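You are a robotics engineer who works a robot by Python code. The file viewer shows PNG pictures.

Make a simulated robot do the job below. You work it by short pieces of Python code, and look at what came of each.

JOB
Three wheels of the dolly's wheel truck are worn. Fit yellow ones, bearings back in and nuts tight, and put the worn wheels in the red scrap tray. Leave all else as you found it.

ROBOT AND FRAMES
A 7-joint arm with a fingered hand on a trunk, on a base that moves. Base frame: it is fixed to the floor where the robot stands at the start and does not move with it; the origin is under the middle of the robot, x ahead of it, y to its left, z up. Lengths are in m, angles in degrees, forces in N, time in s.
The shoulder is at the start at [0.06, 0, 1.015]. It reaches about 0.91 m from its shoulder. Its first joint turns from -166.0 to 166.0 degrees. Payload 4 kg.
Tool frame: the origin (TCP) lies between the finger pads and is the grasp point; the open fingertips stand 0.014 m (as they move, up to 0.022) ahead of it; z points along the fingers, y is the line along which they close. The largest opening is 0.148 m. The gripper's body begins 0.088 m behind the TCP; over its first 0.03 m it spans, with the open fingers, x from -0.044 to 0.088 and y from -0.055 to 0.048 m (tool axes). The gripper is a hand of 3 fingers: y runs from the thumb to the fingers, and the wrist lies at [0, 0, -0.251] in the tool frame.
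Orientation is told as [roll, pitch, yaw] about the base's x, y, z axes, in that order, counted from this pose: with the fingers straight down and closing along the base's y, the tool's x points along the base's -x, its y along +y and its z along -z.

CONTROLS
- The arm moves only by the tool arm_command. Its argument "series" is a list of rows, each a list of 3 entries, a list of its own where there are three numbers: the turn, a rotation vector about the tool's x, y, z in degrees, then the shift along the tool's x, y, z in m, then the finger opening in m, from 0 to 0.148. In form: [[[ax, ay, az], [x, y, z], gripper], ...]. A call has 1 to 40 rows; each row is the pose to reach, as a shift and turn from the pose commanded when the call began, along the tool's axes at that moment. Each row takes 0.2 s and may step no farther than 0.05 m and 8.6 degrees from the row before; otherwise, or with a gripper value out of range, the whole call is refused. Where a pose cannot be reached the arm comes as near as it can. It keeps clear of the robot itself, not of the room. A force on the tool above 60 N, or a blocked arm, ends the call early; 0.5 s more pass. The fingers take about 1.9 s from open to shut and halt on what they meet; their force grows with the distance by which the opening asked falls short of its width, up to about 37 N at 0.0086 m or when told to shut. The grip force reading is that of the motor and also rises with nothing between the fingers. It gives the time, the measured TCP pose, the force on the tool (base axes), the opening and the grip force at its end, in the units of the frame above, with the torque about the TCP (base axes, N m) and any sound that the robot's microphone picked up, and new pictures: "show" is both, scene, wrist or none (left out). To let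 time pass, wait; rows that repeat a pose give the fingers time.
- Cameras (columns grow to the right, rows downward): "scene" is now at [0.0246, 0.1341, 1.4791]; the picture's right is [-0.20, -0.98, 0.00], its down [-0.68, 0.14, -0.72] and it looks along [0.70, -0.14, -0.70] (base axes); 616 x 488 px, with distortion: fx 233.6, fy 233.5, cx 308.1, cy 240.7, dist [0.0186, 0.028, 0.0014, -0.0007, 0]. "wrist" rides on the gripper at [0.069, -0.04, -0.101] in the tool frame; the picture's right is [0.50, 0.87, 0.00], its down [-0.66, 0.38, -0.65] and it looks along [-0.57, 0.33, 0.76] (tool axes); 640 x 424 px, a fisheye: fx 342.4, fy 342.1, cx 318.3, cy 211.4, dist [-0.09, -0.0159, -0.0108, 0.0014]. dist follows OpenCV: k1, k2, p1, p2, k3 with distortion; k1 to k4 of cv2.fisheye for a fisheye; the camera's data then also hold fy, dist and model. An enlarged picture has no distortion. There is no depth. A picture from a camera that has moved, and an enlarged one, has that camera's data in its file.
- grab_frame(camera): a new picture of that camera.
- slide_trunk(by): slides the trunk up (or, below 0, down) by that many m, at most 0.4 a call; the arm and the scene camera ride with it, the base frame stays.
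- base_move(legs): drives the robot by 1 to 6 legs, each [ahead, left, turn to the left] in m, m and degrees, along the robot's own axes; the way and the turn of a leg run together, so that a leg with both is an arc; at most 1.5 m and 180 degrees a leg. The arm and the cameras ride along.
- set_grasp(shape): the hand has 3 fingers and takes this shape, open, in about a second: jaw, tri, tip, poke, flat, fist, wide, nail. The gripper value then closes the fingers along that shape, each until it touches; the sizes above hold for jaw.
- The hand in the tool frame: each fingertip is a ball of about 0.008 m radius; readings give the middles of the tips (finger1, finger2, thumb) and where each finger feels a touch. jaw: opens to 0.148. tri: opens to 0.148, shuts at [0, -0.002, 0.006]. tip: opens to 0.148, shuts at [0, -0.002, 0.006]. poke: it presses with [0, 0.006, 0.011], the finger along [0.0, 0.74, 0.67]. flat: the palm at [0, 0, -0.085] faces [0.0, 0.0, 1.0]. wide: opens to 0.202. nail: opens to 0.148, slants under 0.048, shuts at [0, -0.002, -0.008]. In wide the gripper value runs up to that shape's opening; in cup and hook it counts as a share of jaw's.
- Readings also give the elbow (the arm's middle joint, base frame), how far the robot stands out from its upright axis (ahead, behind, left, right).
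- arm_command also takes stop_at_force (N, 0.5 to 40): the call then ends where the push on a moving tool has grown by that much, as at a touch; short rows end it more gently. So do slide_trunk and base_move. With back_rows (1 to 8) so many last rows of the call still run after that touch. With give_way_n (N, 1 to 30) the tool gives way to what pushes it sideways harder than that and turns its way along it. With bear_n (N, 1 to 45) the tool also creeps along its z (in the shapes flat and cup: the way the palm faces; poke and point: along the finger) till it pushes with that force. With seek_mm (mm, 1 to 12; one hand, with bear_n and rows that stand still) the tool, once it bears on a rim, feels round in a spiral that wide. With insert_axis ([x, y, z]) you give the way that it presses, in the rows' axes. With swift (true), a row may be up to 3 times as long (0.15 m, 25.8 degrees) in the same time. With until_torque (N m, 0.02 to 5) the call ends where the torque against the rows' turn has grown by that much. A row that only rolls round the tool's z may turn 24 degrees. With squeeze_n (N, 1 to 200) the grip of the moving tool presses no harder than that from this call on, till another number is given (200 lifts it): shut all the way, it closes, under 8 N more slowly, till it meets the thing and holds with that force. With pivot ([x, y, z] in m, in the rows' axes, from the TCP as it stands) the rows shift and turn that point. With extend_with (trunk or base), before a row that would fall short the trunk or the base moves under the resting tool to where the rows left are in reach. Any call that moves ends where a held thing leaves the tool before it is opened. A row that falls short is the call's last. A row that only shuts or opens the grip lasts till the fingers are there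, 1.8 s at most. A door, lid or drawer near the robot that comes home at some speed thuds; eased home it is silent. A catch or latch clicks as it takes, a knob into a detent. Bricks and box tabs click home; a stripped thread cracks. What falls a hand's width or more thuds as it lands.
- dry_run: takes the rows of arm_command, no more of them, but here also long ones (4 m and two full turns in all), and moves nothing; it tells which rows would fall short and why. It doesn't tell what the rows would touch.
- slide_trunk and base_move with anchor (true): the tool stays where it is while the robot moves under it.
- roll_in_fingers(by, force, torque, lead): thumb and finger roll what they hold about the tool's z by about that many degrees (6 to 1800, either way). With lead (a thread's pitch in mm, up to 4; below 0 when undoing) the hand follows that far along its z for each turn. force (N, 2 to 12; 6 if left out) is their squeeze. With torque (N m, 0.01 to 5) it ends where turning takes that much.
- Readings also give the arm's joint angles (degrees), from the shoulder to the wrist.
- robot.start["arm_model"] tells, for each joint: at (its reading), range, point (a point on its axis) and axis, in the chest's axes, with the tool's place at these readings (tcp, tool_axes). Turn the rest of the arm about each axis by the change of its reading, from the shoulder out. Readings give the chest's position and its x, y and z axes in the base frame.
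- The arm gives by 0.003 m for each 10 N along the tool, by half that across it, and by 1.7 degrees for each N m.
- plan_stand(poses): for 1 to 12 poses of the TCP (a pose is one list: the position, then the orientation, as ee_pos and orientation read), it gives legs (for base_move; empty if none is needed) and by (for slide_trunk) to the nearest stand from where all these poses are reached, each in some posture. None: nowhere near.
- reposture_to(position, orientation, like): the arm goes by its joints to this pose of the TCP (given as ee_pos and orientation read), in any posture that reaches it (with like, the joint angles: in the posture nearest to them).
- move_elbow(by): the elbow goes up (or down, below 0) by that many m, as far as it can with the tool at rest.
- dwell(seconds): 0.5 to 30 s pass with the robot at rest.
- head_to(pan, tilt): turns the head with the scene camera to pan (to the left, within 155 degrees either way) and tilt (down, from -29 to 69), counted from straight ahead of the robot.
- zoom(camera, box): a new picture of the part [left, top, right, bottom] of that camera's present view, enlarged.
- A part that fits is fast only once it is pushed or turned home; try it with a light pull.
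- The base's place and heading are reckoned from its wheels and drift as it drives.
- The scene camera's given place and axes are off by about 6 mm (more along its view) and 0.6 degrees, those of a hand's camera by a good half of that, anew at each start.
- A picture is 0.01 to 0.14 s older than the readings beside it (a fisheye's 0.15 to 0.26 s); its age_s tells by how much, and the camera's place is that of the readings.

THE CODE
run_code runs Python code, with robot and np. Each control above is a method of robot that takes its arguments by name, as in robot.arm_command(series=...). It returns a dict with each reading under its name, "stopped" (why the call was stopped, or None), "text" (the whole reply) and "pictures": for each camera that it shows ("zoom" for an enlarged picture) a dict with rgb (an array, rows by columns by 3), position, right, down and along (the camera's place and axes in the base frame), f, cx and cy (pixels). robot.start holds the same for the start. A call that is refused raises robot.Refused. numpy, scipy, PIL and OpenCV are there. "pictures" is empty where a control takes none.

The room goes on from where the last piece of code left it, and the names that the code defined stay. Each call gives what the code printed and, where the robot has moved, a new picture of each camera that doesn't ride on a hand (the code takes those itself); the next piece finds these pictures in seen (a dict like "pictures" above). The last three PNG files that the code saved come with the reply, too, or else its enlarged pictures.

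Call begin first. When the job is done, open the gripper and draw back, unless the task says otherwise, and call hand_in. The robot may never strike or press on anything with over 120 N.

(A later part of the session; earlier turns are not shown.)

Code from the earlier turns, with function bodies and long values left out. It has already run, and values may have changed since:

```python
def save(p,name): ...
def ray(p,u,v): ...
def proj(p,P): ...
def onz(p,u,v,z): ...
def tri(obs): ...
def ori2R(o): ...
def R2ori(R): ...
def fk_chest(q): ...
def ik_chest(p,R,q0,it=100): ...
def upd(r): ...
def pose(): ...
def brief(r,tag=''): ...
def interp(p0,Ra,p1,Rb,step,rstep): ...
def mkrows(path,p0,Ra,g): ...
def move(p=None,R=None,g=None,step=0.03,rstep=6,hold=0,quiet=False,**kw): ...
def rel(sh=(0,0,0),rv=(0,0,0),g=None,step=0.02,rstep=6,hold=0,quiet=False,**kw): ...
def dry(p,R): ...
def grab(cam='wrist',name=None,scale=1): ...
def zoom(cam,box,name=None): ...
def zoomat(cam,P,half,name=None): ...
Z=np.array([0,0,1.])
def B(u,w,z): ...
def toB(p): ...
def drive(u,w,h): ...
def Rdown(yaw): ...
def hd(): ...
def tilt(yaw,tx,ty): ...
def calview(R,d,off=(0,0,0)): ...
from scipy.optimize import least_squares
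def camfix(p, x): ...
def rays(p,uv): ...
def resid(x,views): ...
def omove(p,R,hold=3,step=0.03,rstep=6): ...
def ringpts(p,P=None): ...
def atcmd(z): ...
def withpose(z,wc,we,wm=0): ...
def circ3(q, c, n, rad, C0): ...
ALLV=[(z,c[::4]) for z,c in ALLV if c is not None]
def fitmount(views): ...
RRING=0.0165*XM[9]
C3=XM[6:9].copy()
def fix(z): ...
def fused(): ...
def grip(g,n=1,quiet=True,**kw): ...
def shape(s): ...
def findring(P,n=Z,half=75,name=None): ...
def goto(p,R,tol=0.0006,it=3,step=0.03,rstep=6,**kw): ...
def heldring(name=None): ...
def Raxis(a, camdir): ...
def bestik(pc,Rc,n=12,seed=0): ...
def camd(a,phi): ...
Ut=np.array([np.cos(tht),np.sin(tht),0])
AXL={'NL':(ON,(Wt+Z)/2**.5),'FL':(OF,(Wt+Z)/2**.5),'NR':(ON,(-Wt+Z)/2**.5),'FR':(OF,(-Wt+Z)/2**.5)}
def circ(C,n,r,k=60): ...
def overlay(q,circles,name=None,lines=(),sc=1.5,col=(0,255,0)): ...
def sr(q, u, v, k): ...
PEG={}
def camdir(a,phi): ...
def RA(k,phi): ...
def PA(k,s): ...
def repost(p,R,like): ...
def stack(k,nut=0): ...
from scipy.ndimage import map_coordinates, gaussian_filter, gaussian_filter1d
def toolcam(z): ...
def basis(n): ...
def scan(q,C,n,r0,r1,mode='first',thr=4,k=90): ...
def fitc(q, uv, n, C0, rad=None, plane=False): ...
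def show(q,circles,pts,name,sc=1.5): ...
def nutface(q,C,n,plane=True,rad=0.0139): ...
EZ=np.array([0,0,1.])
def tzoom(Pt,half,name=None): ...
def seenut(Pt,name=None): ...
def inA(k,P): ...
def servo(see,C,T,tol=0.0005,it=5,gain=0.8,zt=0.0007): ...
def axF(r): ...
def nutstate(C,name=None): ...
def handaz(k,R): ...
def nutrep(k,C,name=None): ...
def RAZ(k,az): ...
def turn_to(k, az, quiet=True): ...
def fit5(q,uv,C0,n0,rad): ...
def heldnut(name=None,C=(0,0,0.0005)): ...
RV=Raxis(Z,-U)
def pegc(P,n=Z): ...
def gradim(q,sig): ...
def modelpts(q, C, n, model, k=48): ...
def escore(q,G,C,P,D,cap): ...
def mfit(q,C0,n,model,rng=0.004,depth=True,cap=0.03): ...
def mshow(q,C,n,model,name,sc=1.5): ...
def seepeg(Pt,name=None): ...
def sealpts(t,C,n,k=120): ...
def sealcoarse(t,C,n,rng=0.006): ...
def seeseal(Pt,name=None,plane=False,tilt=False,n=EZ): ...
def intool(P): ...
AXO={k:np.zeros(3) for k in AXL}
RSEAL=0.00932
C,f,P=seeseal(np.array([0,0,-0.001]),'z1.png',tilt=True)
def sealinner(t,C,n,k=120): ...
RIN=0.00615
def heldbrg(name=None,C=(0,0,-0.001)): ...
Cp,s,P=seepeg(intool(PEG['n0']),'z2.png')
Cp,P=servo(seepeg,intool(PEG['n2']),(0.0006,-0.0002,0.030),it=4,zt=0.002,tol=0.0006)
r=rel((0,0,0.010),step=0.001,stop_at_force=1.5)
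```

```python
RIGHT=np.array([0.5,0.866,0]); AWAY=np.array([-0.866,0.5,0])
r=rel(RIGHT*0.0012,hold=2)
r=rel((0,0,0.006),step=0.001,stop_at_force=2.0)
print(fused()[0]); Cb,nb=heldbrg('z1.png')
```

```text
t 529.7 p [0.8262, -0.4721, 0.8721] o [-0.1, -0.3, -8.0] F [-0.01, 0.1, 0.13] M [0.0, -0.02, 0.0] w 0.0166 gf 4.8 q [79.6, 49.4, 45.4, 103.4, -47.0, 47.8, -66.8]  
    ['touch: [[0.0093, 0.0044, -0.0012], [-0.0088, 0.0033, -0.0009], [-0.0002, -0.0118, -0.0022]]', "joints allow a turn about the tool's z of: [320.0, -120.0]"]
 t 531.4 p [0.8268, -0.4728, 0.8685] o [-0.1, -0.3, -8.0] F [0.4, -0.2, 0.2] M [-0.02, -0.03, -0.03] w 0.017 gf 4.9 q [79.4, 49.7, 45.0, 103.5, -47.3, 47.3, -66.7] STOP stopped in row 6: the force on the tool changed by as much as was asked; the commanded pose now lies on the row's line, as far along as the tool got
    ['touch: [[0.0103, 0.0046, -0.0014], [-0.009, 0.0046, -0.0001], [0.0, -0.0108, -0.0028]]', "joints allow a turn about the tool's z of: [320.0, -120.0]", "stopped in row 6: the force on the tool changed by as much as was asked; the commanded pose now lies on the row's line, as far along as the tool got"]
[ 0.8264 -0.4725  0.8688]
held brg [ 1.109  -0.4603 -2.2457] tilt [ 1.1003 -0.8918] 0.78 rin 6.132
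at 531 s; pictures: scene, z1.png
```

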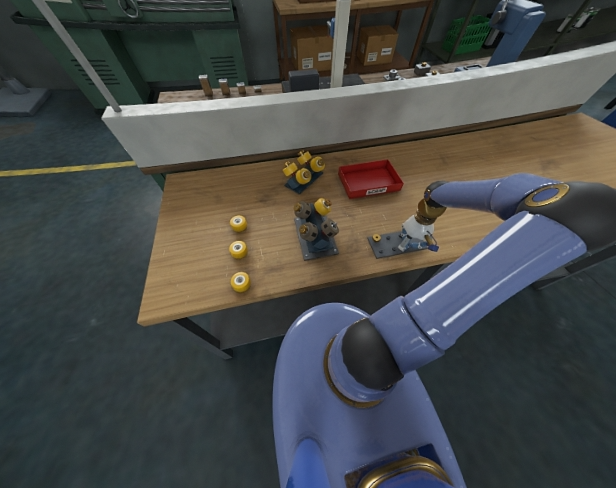

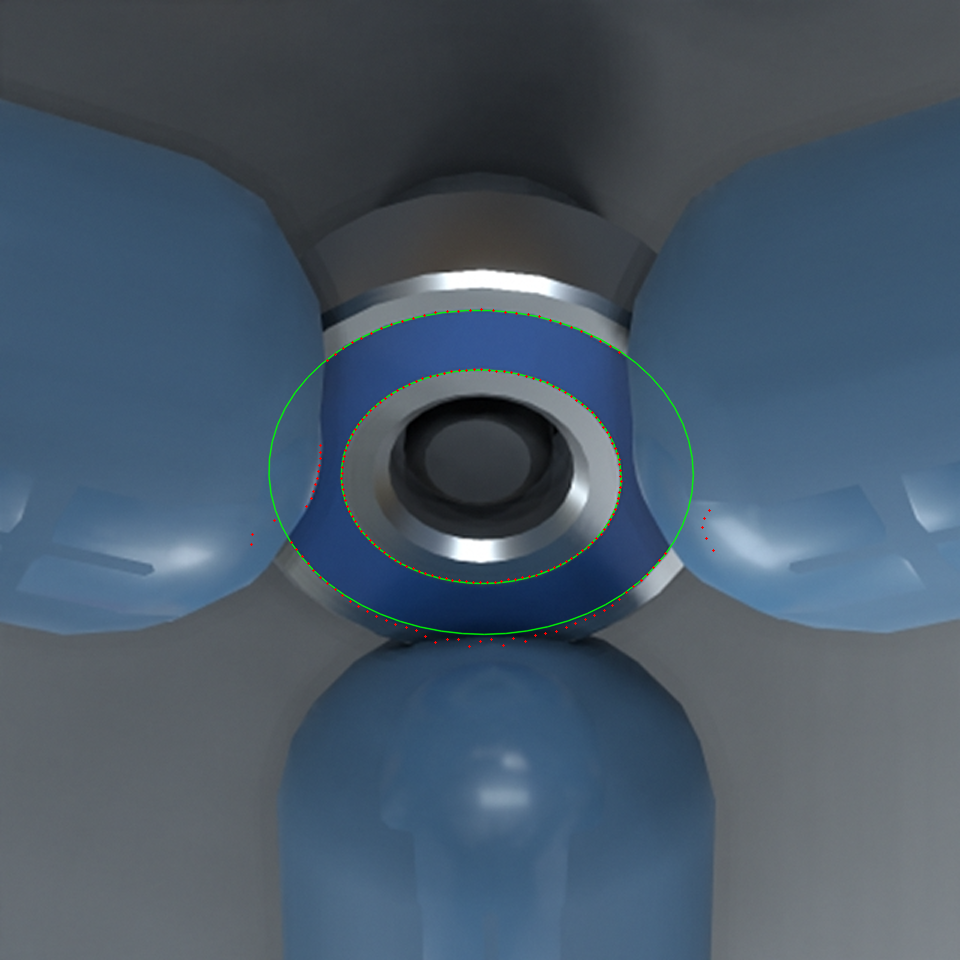

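```python
r=grip(0.030,3,quiet=False)
r=rel((0,0,-0.02),step=0.007,hold=2,quiet=True)
C,f,P=seeseal(np.array([0,0,0.018]),'z1.png',tilt=True); print(C*1000,f,toB(P)); BRGP={'n2':P}
r=rel((0,0,-0.10),step=0.03,quiet=True)
shape('tri'); grip(0.085,2)
r=move(PA('NR',0.16),RA('NR',60),quiet=True)
goto(PA('NR',0.10)+Ut*0.001-Z*0.001,RA('NR',60),it=1)
t,q=tzoom(np.array([0,0,0.03]),80,'z2.png')
```

```text
t 532.9 p [0.8268, -0.4729, 0.8685] o [-0.1, -0.3, -8.0] F [0.11, 0.13, 0.19] M [-0.02, 0.01, 0.02] w 0.0297 gf 0.0 q [79.4, 49.7, 45.0, 103.5, -47.3, 47.3, -66.6]  
    ["joints allow a turn about the tool's z of: [320.0, -120.0]"]
   tips [[0.0191, 0.0118, -0.0084], [-0.0194, 0.012, -0.0074], [0.0006, -0.023, -0.008]]
   seal [ 0.0602 -1.1792 19.3395] tilt [-0.0213  0.241 ] 1.0 120
[ 0.0602 -1.1792 19.3395] 1.0 [ 0.5832 -0.7521  0.8696]
goto err [-0.1912 -0.9105 -0.8659] [0.1506 0.1544 0.0261] q [70.3, 49.7, 51.4, 98.5, 4.9, 65.4, -24.9]
at 543 s; pictures: scene, z1.png, z2.png
```

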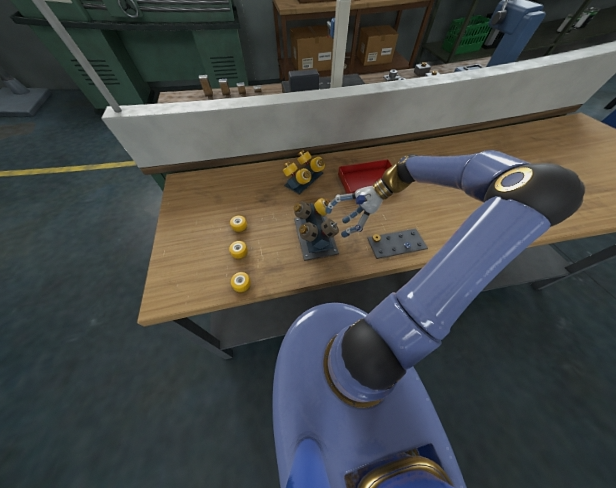

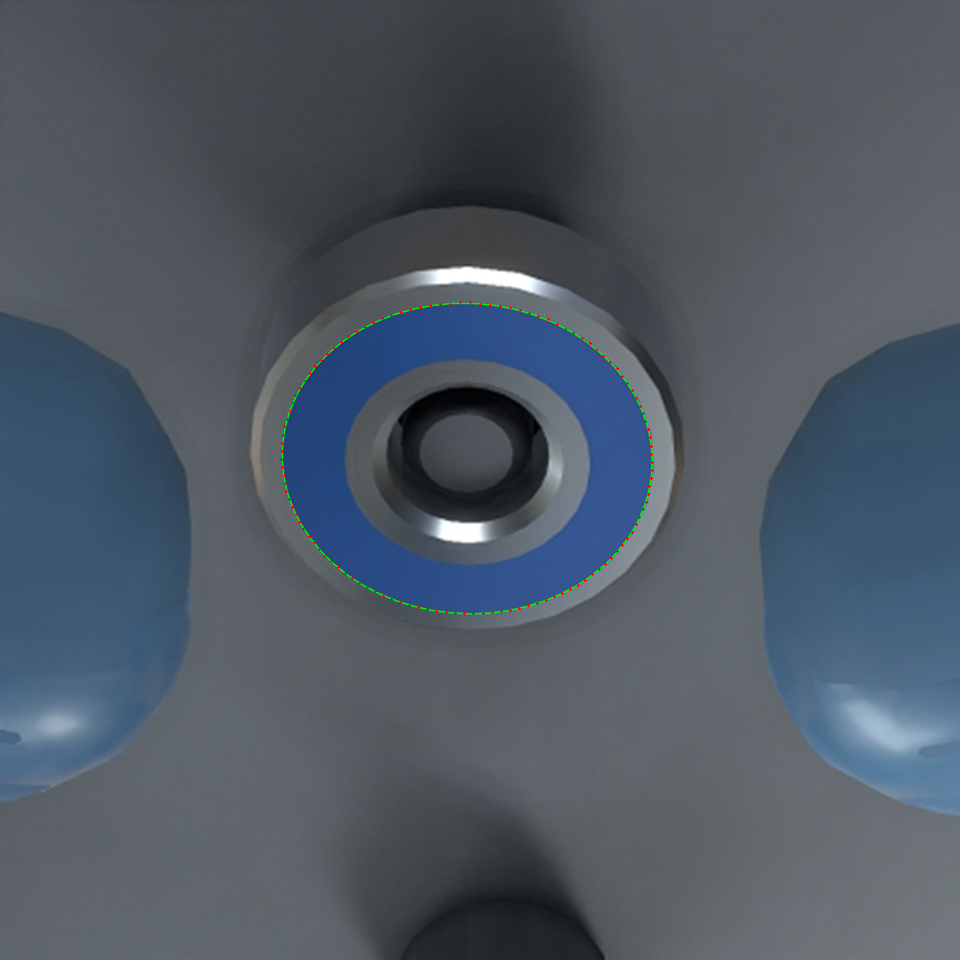

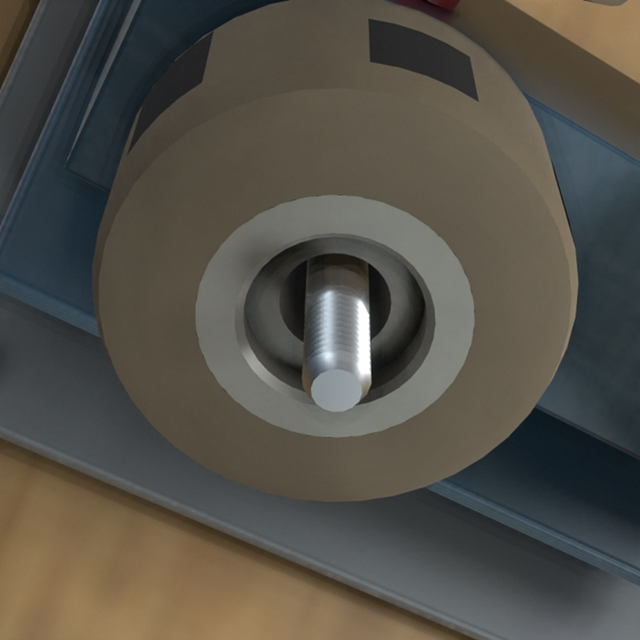

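```python
def hubpts(t,C,n,w=0.0025,k=120):
    im=gaussian_filter(t['rgb'].astype(float),(0.8,0.8,0)); ch=im[...,2]/(im[...,0]+5); e1,e2=basis(n); out=[]
    for a in np.linspace(0,2*np.pi,k,endpoint=False):
        d=e1*np.cos(a)+e2*np.sin(a); p0,p1=proj(t,[C+d*(RRING-w),C+d*(RRING+w)]); m=int(np.linalg.norm(p1-p0)*3)+4
        uv=p0+np.outer(np.linspace(0,1,m),p1-p0)
        if uv.min()<1 or uv.max()>638: continue
        v=map_coordinates(ch,[uv[:,1],uv[:,0]],order=1); g=-np.gradient(gaussian_filter1d(v,2)); i=np.argmax(g)
        if 2<i<m-3 and v[:i].mean()-v[i:].mean()>0.06: out.append(uv[i])
    return np.array(out)
def hubcoarse(t,C,n,rng=0.008):
    im=t['rgb'].astype(float); ch=np.clip(im[...,2]/(im[...,0]+5),0,1.0); e1,e2=basis(n)
    a=np.linspace(0,2*np.pi,36,endpoint=False); D=np.outer(np.cos(a),e1)+np.outer(np.sin(a),e2); best=(-9,C)
    for x in np.arange(-rng,rng+1e-9,0.0007):
        for y in np.arange(-rng,rng+1e-9,0.0007):
            c=C+e1*x+e2*y; uv=proj(t,np.vstack([c+D*(RRING-0.001),c+D*(RRING+0.001)])); v=map_coordinates(ch,[uv[:,1],uv[:,0]],order=1)
            s=v[:36].mean()-v[36:].mean()
            if s>best[0]: best=(s,c)
    return best[1]
RHUB=RRING
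def seehub(Pt,name=None,tilt=False,rng=0.008):
    t,q=tzoom(Pt,75); n=EZ; C=hubcoarse(t,np.array(Pt,float),n,rng)
    uv=hubpts(t,C,n); C,r_,f=fitc(t,uv,n,C,RHUB,True)
    uv=hubpts(t,C,n,0.0015); C,r_,f=fitc(t,uv,n,C,RHUB,False)
    if tilt:
        C,n,f=fit5(t,uv,C,n,RHUB); uv=hubpts(t,C,n,0.0015); C,n,f=fit5(t,uv,C,n,RHUB); print('   hub',C*1000,'tilt',np.degrees(n[:2]),round(f,2),len(uv))
    if name: show(t,[(C,n,r_)],uv,name)
    seehub.n=n
    return C,f,q['tp']+q['tR']@C
C,f,P=seehub(intool(PA('NR',0.067)),'z1.png',tilt=True); print(inA('NR',P))
C,P=servo(seehub,C,(0,0.001,0.012),it=1)
C,P=servo(seehub,C,(0,0.001,-0.009),it=2,tol=0.0008,zt=0.0015); print(inA('NR',P))
zoomat('scene',PA('NR',0.06),45,'z2.png');
```

```text
hub [ 1.4246  0.9028 30.4175] tilt [-0.2669  0.0573] 1.0 120
[ 1.3268 -0.327  68.8045]
   see [ 1.5753  0.8405 30.0689] 1.0
   see [-1.5097  0.5998 11.8136] 1.0
   see [-1.4595  0.5958 11.7006] 1.0
   see [ 1.2539  1.4945 -8.4537] 0.95
   see [ 0.2076  1.2193 -8.912 ] 0.94
[ 0.6842 -0.2365 68.6207]
at 546 s; pictures: scene, z1.png, z2.png
```

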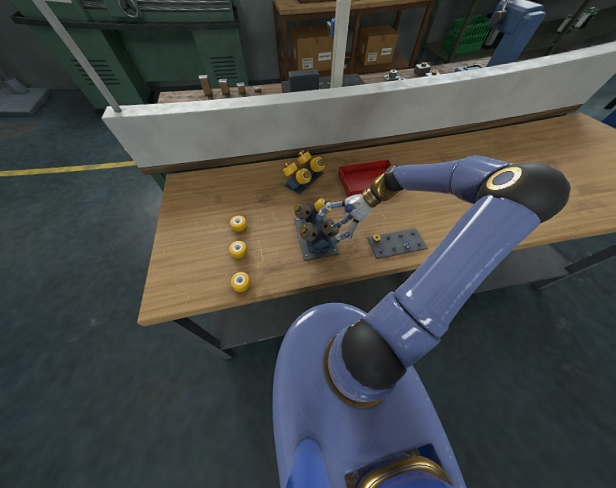

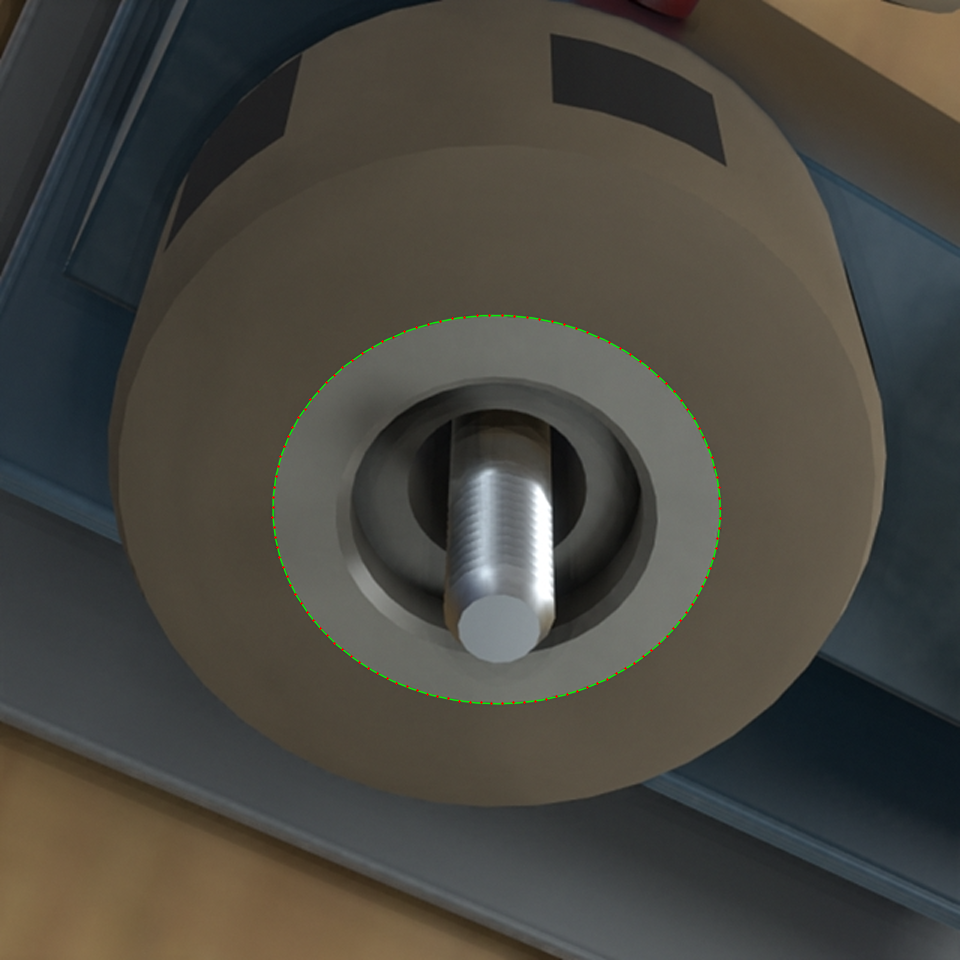

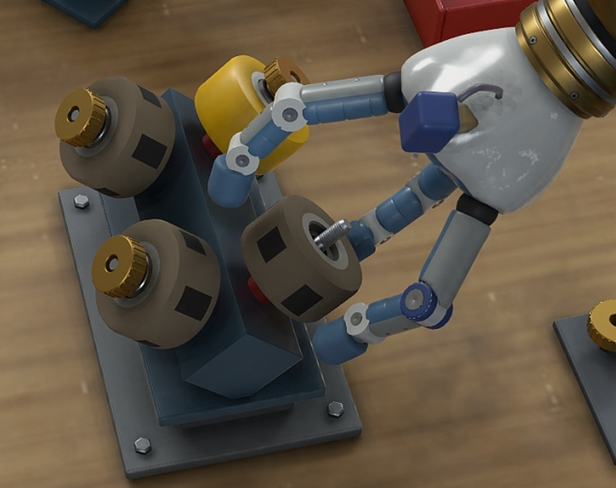

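```python
rs=[]
for z,c in ALLV:
    qq=fix(z); uv=hubpts(qq,C3,Z,0.003); C_,r_,f=fitc(qq,uv,Z,C3,RRING,True); rs.append(r_)
print(np.mean(rs),np.std(rs)); RHUB=float(np.mean(rs))
r=grip(0.0,4,quiet=False,squeeze_n=12); print(axF(r))
C,f,P=seehub(C,tilt=True,rng=0.003); print(inA('NR',P))
r=rel((0,0,-0.014),step=0.002,hold=2,stop_at_force=10); print(axF(r))
zoomat('scene',PA('NR',0.05),30,'z2.png');
```

```text
0.016874854109040376 5.77371466049529e-05
 t 548.6 p [0.7853, -0.192, 0.9552] o [0.0, 45.3, -66.7] F [0.06, -0.04, -0.12] M [-0.01, 0.04, -0.03] w 0.0529 gf 11.6 q [68.0, 51.1, 50.6, 102.7, 5.0, 58.9, -24.8]  
    ['touch: [[0.0258, 0.0145, 0.0057], [-0.0266, 0.0165, 0.0053], [-0.0009, -0.0279, 0.006]]', "joints allow a turn about the tool's z of: [230.0, -200.0]"]
   tips [[0.0301, 0.0183, 0.0057], [-0.0312, 0.0189, 0.0063], [0.0001, -0.0329, 0.0054]]
(array([-0.1278,  0.0393,  0.0414]), array([0.0073, 0.0066, 0.05  ]))
   hub [-0.5267  1.8692 -8.5649] tilt [-0.0281  0.0208] 0.95 120
[ 1.3529 -1.2247 67.8791]
 t 550.6 p [0.7892, -0.2008, 0.9652] o [0.0, 45.3, -66.7] F [0.32, -0.04, -0.8] M [0.01, -0.02, -0.02] w 0.053 gf 11.6 q [68.7, 50.4, 50.9, 101.5, 5.2, 61.1, -24.9]  
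    ['touch: [[0.0257, 0.0148, 0.006], [-0.0267, 0.0156, 0.0055], [-0.0014, -0.0278, 0.006]]', "joints allow a turn about the tool's z of: [230.0, -200.0]"]
(array([-0.6835,  0.2781,  0.4466]), array([-0.0299,  0.0013, -0.0018]))
at 551 s; pictures: scene, z2.png
```

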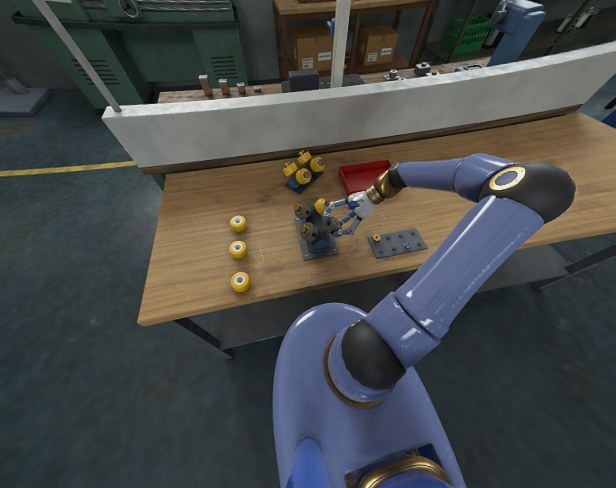

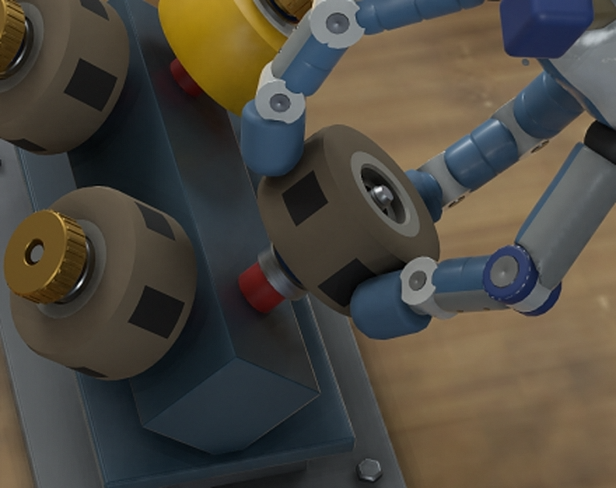

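```python
r=rel((0,0,-0.04),step=0.004,hold=1,stop_at_force=10)
r=rel((0,0,-0.05),step=0.015,hold=2)
t,q=tzoom(np.array([0,0,0.085]),70,'z1.png')
zoomat('scene',PA('NR',0.05),30,'z2.png')
S6=zoom('scene',[325,145,415,215],'z3.png')
```

```text
t 553.0 p [0.8019, -0.2274, 0.9948] o [-0.1, 45.1, -66.7] F [0.7, 0.3, -0.9] M [-0.02, 0.02, 0.0] w 0.053 gf 12.7 q [71.1, 49.2, 52.1, 97.0, 4.8, 67.7, -24.5]  
    ['touch: [[0.0264, 0.015, 0.0054], [-0.027, 0.015, 0.0057], [-0.001, -0.0279, 0.006]]', "joints allow a turn about the tool's z of: [230.0, -200.0]"]
 t 554.3 p [0.8147, -0.2585, 1.0299] o [-0.1, 45.1, -66.7] F [0.1, -0.39, -0.37] M [0.02, 0.02, -0.03] w 0.053 gf 12.6 q [72.7, 47.7, 52.2, 90.5, 5.2, 76.0, -24.8]  
    ['touch: [[0.0257, 0.0149, 0.0053], [-0.0267, 0.0145, 0.0062], [-0.0014, -0.028, 0.0065]]', "joints allow a turn about the tool's z of: [220.0, -200.0]"]
at 554 s; pictures: scene, z1.png, z2.png, z3.png
```

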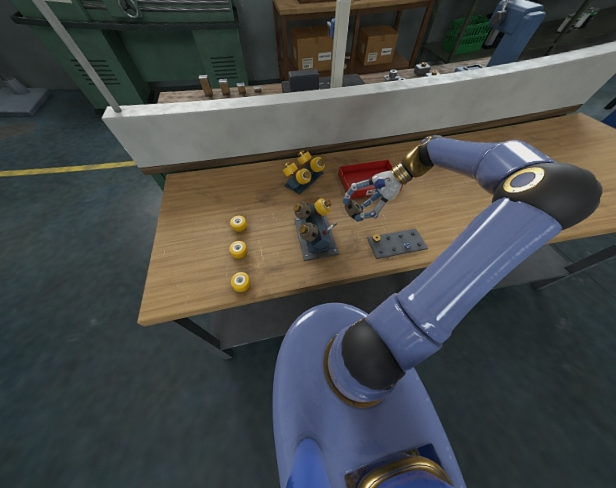

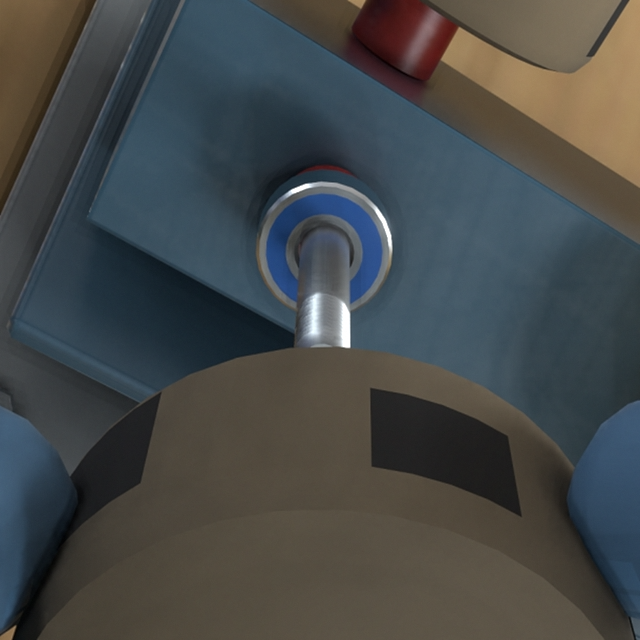

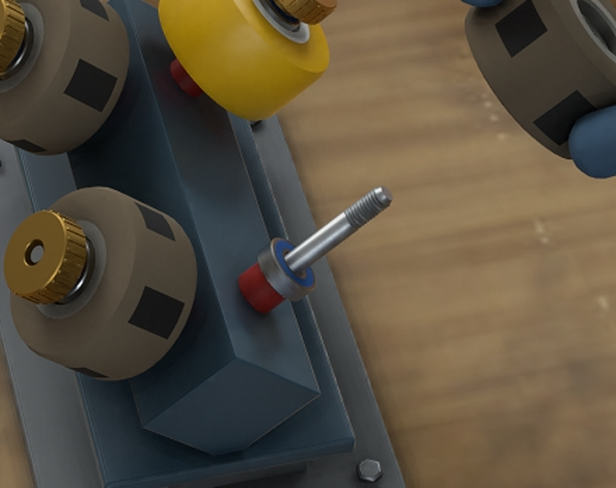

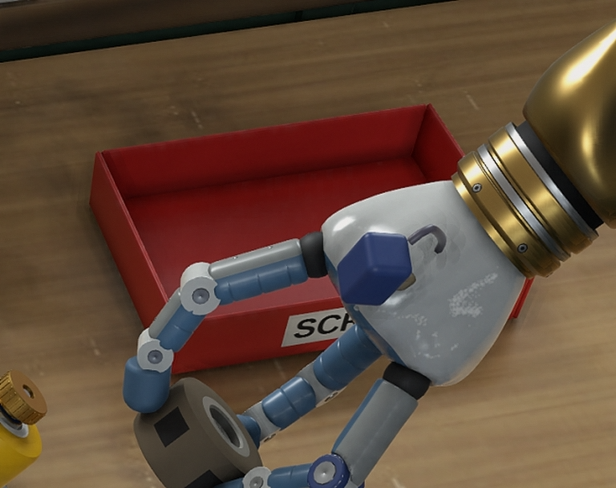

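```python
def setdown(u,w,R,ztop,g=0.085):
    # ztop: the hub ring's z in the tool frame
    zc=0.882+ztop
    r=move(B(u,w,0.96),R,quiet=True); r=move(B(u,w,zc+0.008),R,step=0.015,hold=1,quiet=True)
    r=rel((0,0,0.016),step=0.002,stop_at_force=3,quiet=True); assert r['stopped'] and abs(r['ee_pos'][2]-zc)<0.004,r['text']
    grip(g,2); rel((0,0,-0.07),step=0.02,hold=2,quiet=True)
    C,f,P=seehub(intool(B(u,w,0.882)),tilt=True); print(toB(P)); return P
print(dry(B(0.76,-0.67,0.875),RV))
WORN=[setdown(0.76,-0.67,RV,-0.0086)]
```

```text
every row is in reach
fingertips at the last pose, as now bent (base frame): [[0.931, -0.308, 0.869], [0.993, -0.316, 0.868], [0.954, -0.363, 0.868]]
 t 560.8 p [0.959, -0.3301, 0.8709] o [-0.1, -0.4, -7.9] F [-0.4, 0.5, 0.3] M [-0.02, 0.02, 0.0] w 0.0528 gf 12.7 q [51.1, 60.7, 41.4, 74.7, -42.3, 59.7, -59.8] STOP stopped in row 6: the force on the tool changed by as much as was asked; the commanded pose now lies on the row's line, as far along as the tool got
    ['touch: [[0.0259, 0.0153, 0.0049], [-0.0273, 0.0148, 0.0063], [-0.0017, -0.0275, 0.0066]]', "joints allow a turn about the tool's z of: [280.0, -120.0]", "stopped in row 6: the force on the tool changed by as much as was asked; the commanded pose now lies on the row's line, as far along as the tool got"]
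   hub [-3.3416  0.8666 58.1417] tilt [0.279  0.2207] 1.0 120
[ 0.7623 -0.671   0.8815]
at 564 s; pictures: scene, 680_zoom.png
```

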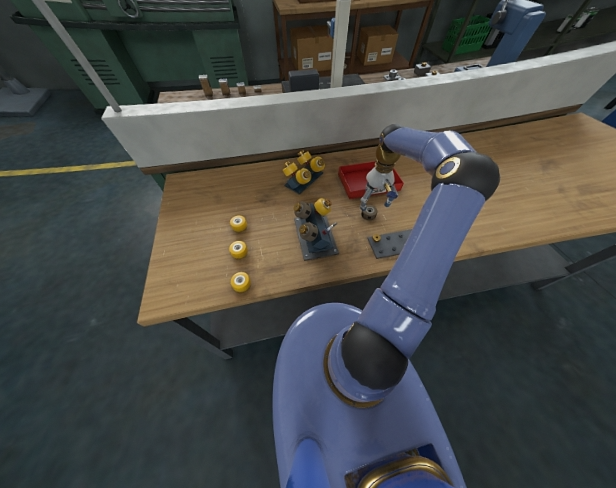

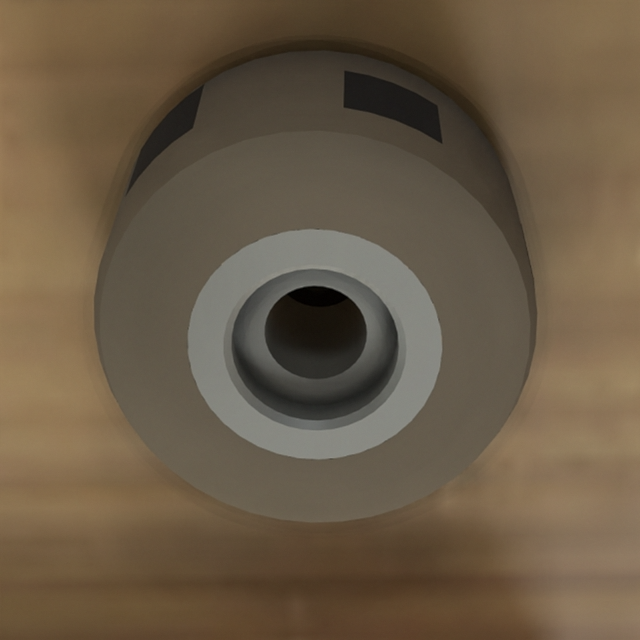

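```python
r=move(B(0.68,-0.64,1.10),RV,quiet=True)
r=move(B(0.62,-0.40,1.10),RV,quiet=True)
r=move(B(0.56,-0.16,1.08),RV)
r=move(B(0.56,-0.16,0.94),RV,hold=2)
C,f,P=seehub(intool(B(0.56,-0.158,0.882)),'z1.png',tilt=True,rng=0.015); print(toB(P),f)
```

```text
t 570.0 p [0.5797, 0.0659, 1.0776] o [0.0, 0.2, -7.6] F [-1.4, 0.1, 0.2] M [0.0, 0.01, -0.03] w 0.0847 gf 0.1 q [12.0, 23.5, 62.1, 102.8, -22.4, 67.5, 0.3]  
    ["joints allow a turn about the tool's z of: [190.0, -210.0]"]
 t 571.6 p [0.5803, 0.0673, 0.9411] o [-0.1, -0.1, -7.6] F [-0.1, -0.01, 0.11] M [-0.01, 0.02, 0.01] w 0.0847 gf 0.1 q [2.7, 35.8, 51.1, 112.6, -37.1, 49.5, 12.0]  
    ["joints allow a turn about the tool's z of: [240.0, -210.0]"]
   hub [ 8.22    4.3226 60.0798] tilt [0.1179 0.0824] 1.0 120
[ 0.557  -0.1514  0.8815] 1.0
at 572 s; pictures: scene, z1.png
```

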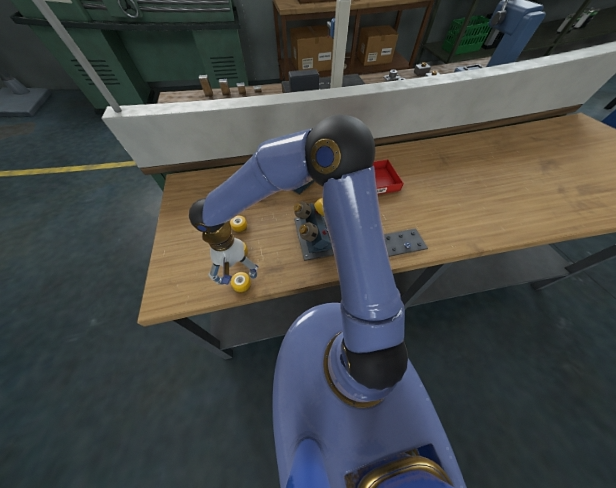

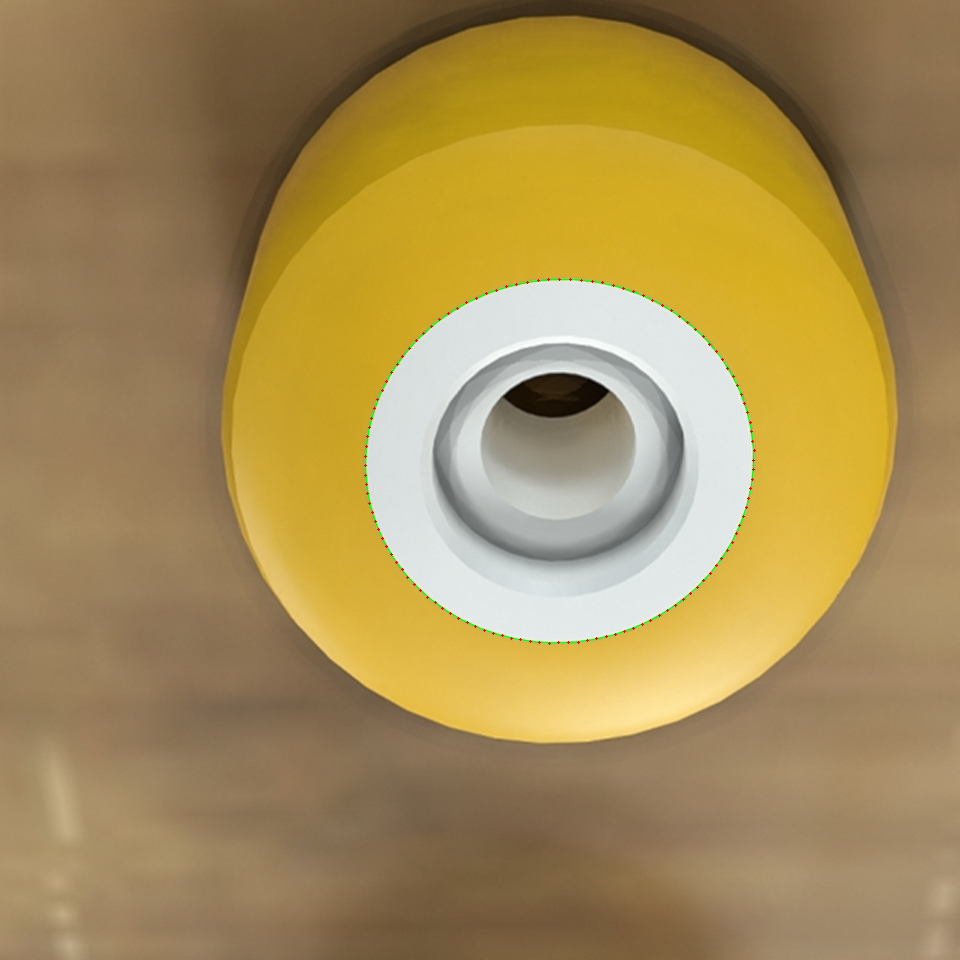

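```python
def pickwheel(C):
    C,P=servo(seehub,C,(0,0.0013,0.02),it=1)
    C,P=servo(seehub,C,(0,0.0013,-0.009),it=2,tol=0.001,zt=0.0015)
    r=grip(0.0,4,quiet=False,squeeze_n=14)
    assert 0.048<r['width']<0.06
    r=rel((0,0,-0.05),step=0.015,hold=2,quiet=True)
    C,f,P=seehub(C,tilt=True,rng=0.003); return C
Cw=pickwheel(C)
r=move(B(0.56,-0.16,1.09),RV,quiet=True)
r=move(B(0.60,-0.42,1.10),RV,quiet=True)
r=move(PA('NR',0.19),RA('NR',60),rstep=5)
goto(PA('NR',0.15)+Ut*0.001-Z*0.001,RA('NR',60),it=1)
Cw,f,P=seehub(Cw,tilt=True,rng=0.003)
C,f,P=seeseal(intool(PA('NR',0.040)),'z1.png',plane=True); print(C*1000,f,inA('NR',P))
zoomat('scene',PA('NR',0.09),40,'z2.png');
```

```text
see [ 8.2525  4.3408 59.9789] 1.0
   see [-0.1224  3.1158 19.7863] 1.0
   see [-0.1603  3.1103 19.8472] 1.0
   see [-0.8883 -0.1856 -7.7475] 1.0
   see [-0.3155  1.9407 -8.8042] 1.0
 t 578.4 p [0.5719, 0.0702, 0.8726] o [0.0, -0.2, -7.6] F [-0.13, -0.11, 0.11] M [0.0, -0.02, 0.01] w 0.0532 gf 13.7 q [-4.9, 42.7, 42.5, 114.1, -44.8, 40.9, 19.0]  
    ['touch: [[0.0274, 0.0152, 0.0064], [-0.0256, 0.0164, 0.0061], [-0.0006, -0.0281, 0.0056]]', "joints allow a turn about the tool's z of: [240.0, -210.0]"]
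   tips [[0.0312, 0.0184, 0.0057], [-0.0298, 0.0178, 0.0057], [-0.0002, -0.0328, 0.0062]]
   hub [ 0.6187  1.7416 -9.2865] tilt [-0.0864  0.0194] 1.0 120
 t 587.1 p [0.8214, -0.2739, 1.0435] o [-0.2, 44.9, -66.9] F [-0.4, 0.8, -1.3] M [0.0, -0.02, 0.0] w 0.0533 gf 14.0 q [69.3, 44.6, 45.2, 86.7, 9.9, 80.4, -28.6]  
    ['touch: [[0.0255, 0.0154, 0.0052], [-0.0273, 0.0159, 0.0067], [-0.0014, -0.0273, 0.0052]]', "joints allow a turn about the tool's z of: [220.0, -200.0]"]
goto err [-1.1263  0.522   0.696 ] [ 0.0652 -0.1803 -0.0536] q [68.6, 44.7, 45.4, 92.5, 10.5, 74.2, -29.5]
   hub [ 0.023   2.0576 -9.4708] tilt [0.2702 0.2038] 1.0 120
   r 9.289449661700143 100
[ -0.491    0.229  109.1295] 1.0 [ 0.7327 -0.0729 40.0022]
at 589 s; pictures: scene, z1.png, z2.png
```

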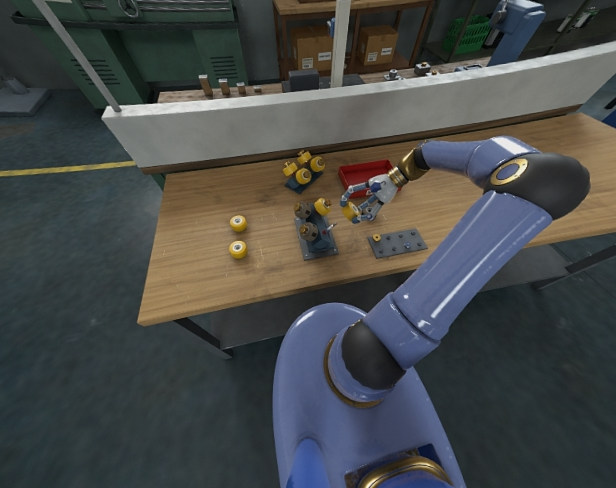

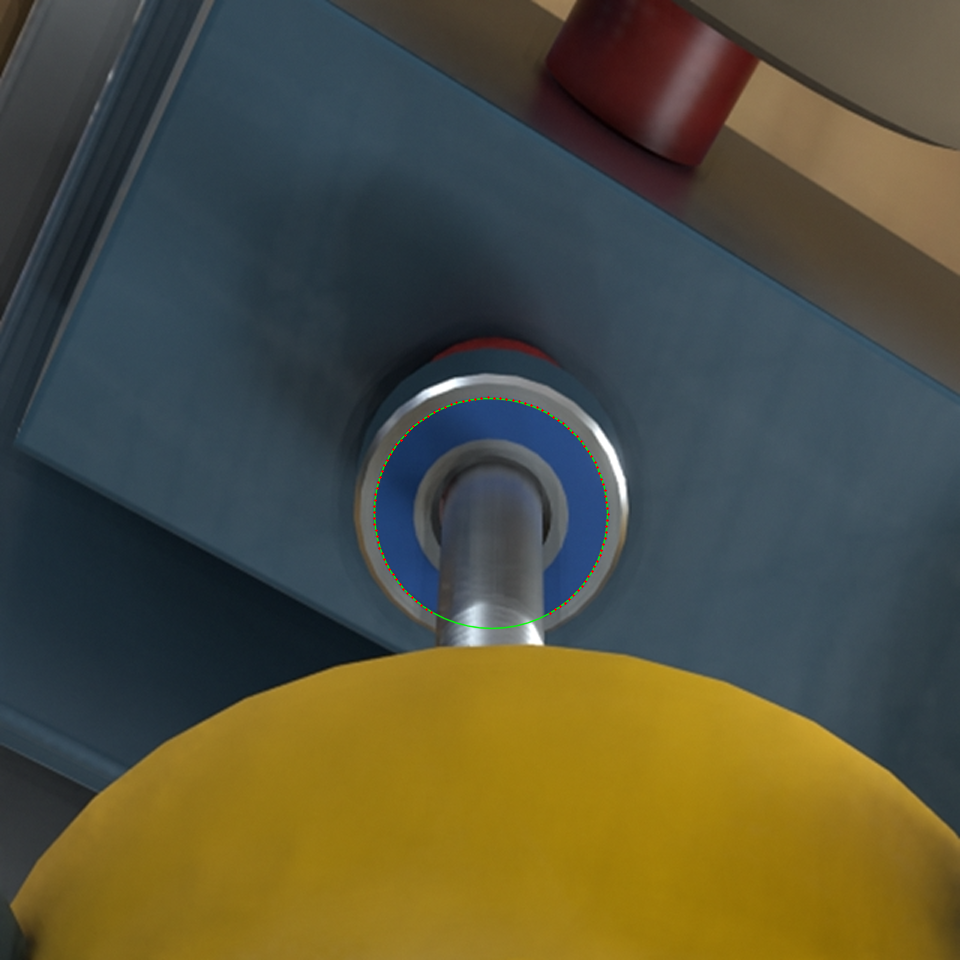

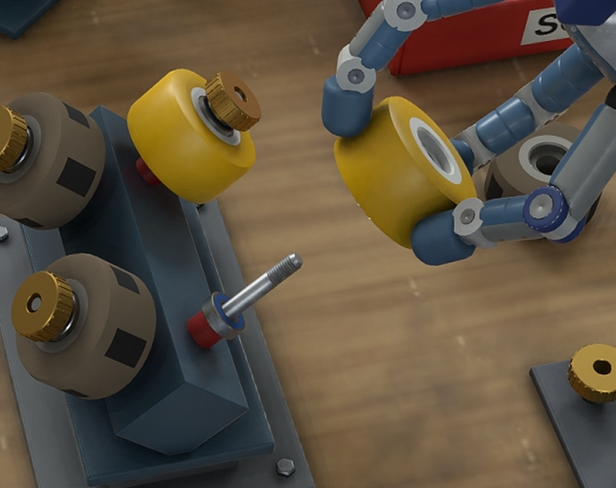

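```python
def seetip(k,name=None,stip=0.0825):
    p,R=fused(); C0=R.T@(PA(k,stip)+AXO[k]-p); t,q=tzoom(C0,53)
    C0=q['tR'].T@(PA(k,stip)+AXO[k]-q['tp'])
    C,s=mfit(t,C0,EZ,[(0,0.00287,0,360)],rng=0.004,depth=False,cap=0.05)
    if name: mshow(t,C,EZ,[(0,0.00287,0,360)],name)
    return C,s,q['tp']+q['tR']@C
def upv(k): a=AXL[k][1]; up=np.cross(a,Ut); return up*np.sign(up[2])
AXO['NR']=Ut*0.001+upv('NR')*-0.0006
r=rel((-0.0005,-0.0018,0.035),step=0.01,hold=2)
r=rel((0,0,0.045),step=0.004,hold=2,stop_at_force=4)
print(inA('NR',fused()[0]))
Cw,f,P=seehub(Cw,tilt=True,rng=0.003)
Ct,s,P=seetip('NR','z1.png'); print(Ct*1000,s,inA('NR',P))
zoomat('scene',PA('NR',0.06),30,'z2.png');
```

```text
t 590.3 p [0.7998, -0.2277, 0.992] o [0.3, 44.9, -66.5] F [0.09, 0.16, -1.32] M [-0.02, 0.0, -0.02] w 0.0533 gf 13.3 q [67.3, 45.6, 45.1, 97.6, 10.7, 67.9, -30.0]  
    ['touch: [[0.0263, 0.016, 0.0043], [-0.0259, 0.0159, 0.0062], [-0.0009, -0.0282, 0.006]]', "joints allow a turn about the tool's z of: [230.0, -200.0]"]
 t 593.3 p [0.7887, -0.2002, 0.962] o [0.3, 44.9, -66.5] F [0.14, 0.44, -1.38] M [-0.03, -0.02, 0.0] w 0.0533 gf 14.0 q [64.9, 47.4, 44.6, 102.0, 11.0, 60.8, -30.2]  
    ['touch: [[0.0268, 0.016, 0.0039], [-0.0257, 0.0162, 0.0055], [-0.0008, -0.0271, 0.0063]]', "joints allow a turn about the tool's z of: [230.0, -200.0]"]
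[-0.5828 -1.6285 69.6521]
   hub [ 0.0979  2.1636 -9.5786] tilt [0.2513 0.2264] 1.0 120
[  0.7221   2.2    -12.8451] 0.648832763273591 [ 1.5852 -0.8887 82.5016]
at 593 s; pictures: scene, z1.png, z2.png
```

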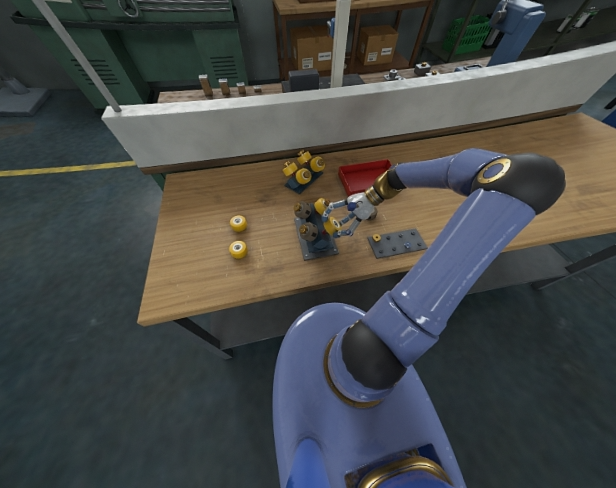

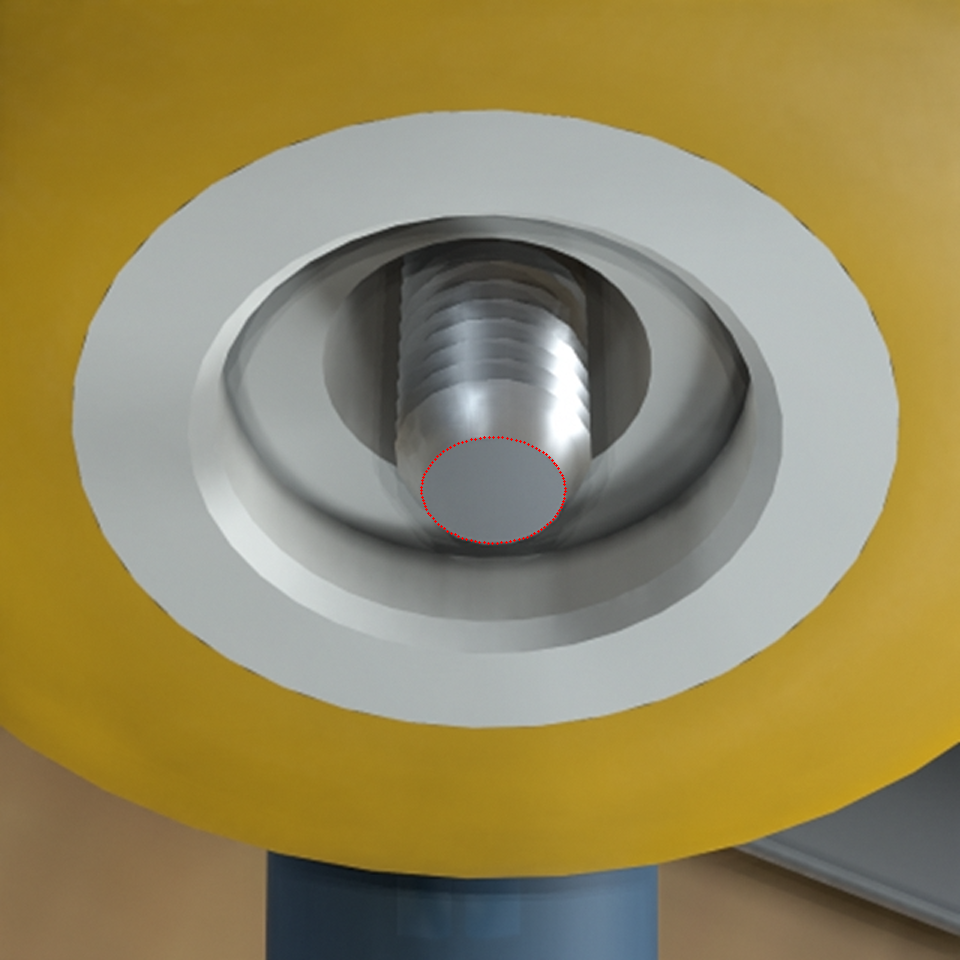

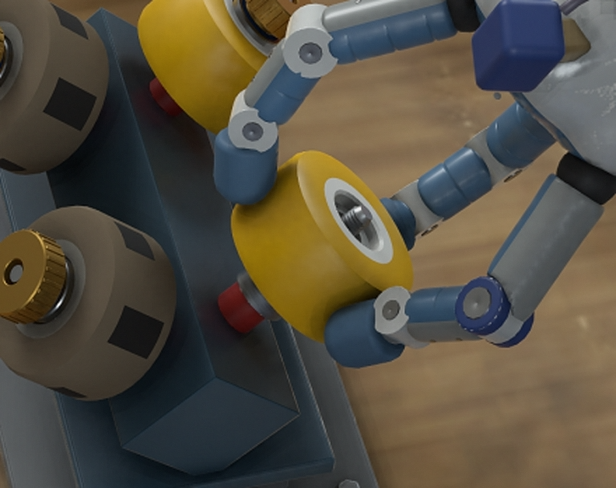

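```python
r=rel((0.0004,0,0.016),step=0.001,hold=0,stop_at_force=5); print(axF(r))
Cw,f,P=seehub(Cw,tilt=True,rng=0.003); print(inA('NR',P))
Ct,s,P=seetip('NR','z1.png'); print(Ct*1000,s,inA('NR',P))
zoomat('scene',PA('NR',0.06),30,'z2.png');
```

```text
t 597.1 p [0.7842, -0.1921, 0.9534] o [0.3, 44.9, -66.5] F [0.7, -0.7, 1.1] M [0.01, 0.01, -0.01] w 0.0538 gf 13.5 q [65.0, 48.2, 45.6, 103.3, 10.2, 58.9, -29.4] STOP stopped in row 16: the force on the tool changed by as much as was asked; the commanded pose now lies on the row's line, as far along as the tool got
    ['touch: [[0.0271, 0.0158, 0.005], [-0.0258, 0.0174, 0.0057], [0.0003, -0.0273, 0.0055]]', "joints allow a turn about the tool's z of: [230.0, -200.0]", "stopped in row 16: the force on the tool changed by as much as was asked; the commanded pose now lies on the row's line, as far along as the tool got"]
(array([ 0.124 ,  0.3703, -1.4274]), array([-0.0034,  0.0131,  0.0108]))
   hub [ 0.4987  2.3891 -9.8493] tilt [-0.011  -0.0548] 0.97 115
[ 1.3578 -0.4455 67.1666]
[  0.7774   2.3461 -25.1835] 0.8445254526941973 [ 1.2766 -0.16   82.5005]
at 597 s; pictures: scene, z1.png, z2.png
```

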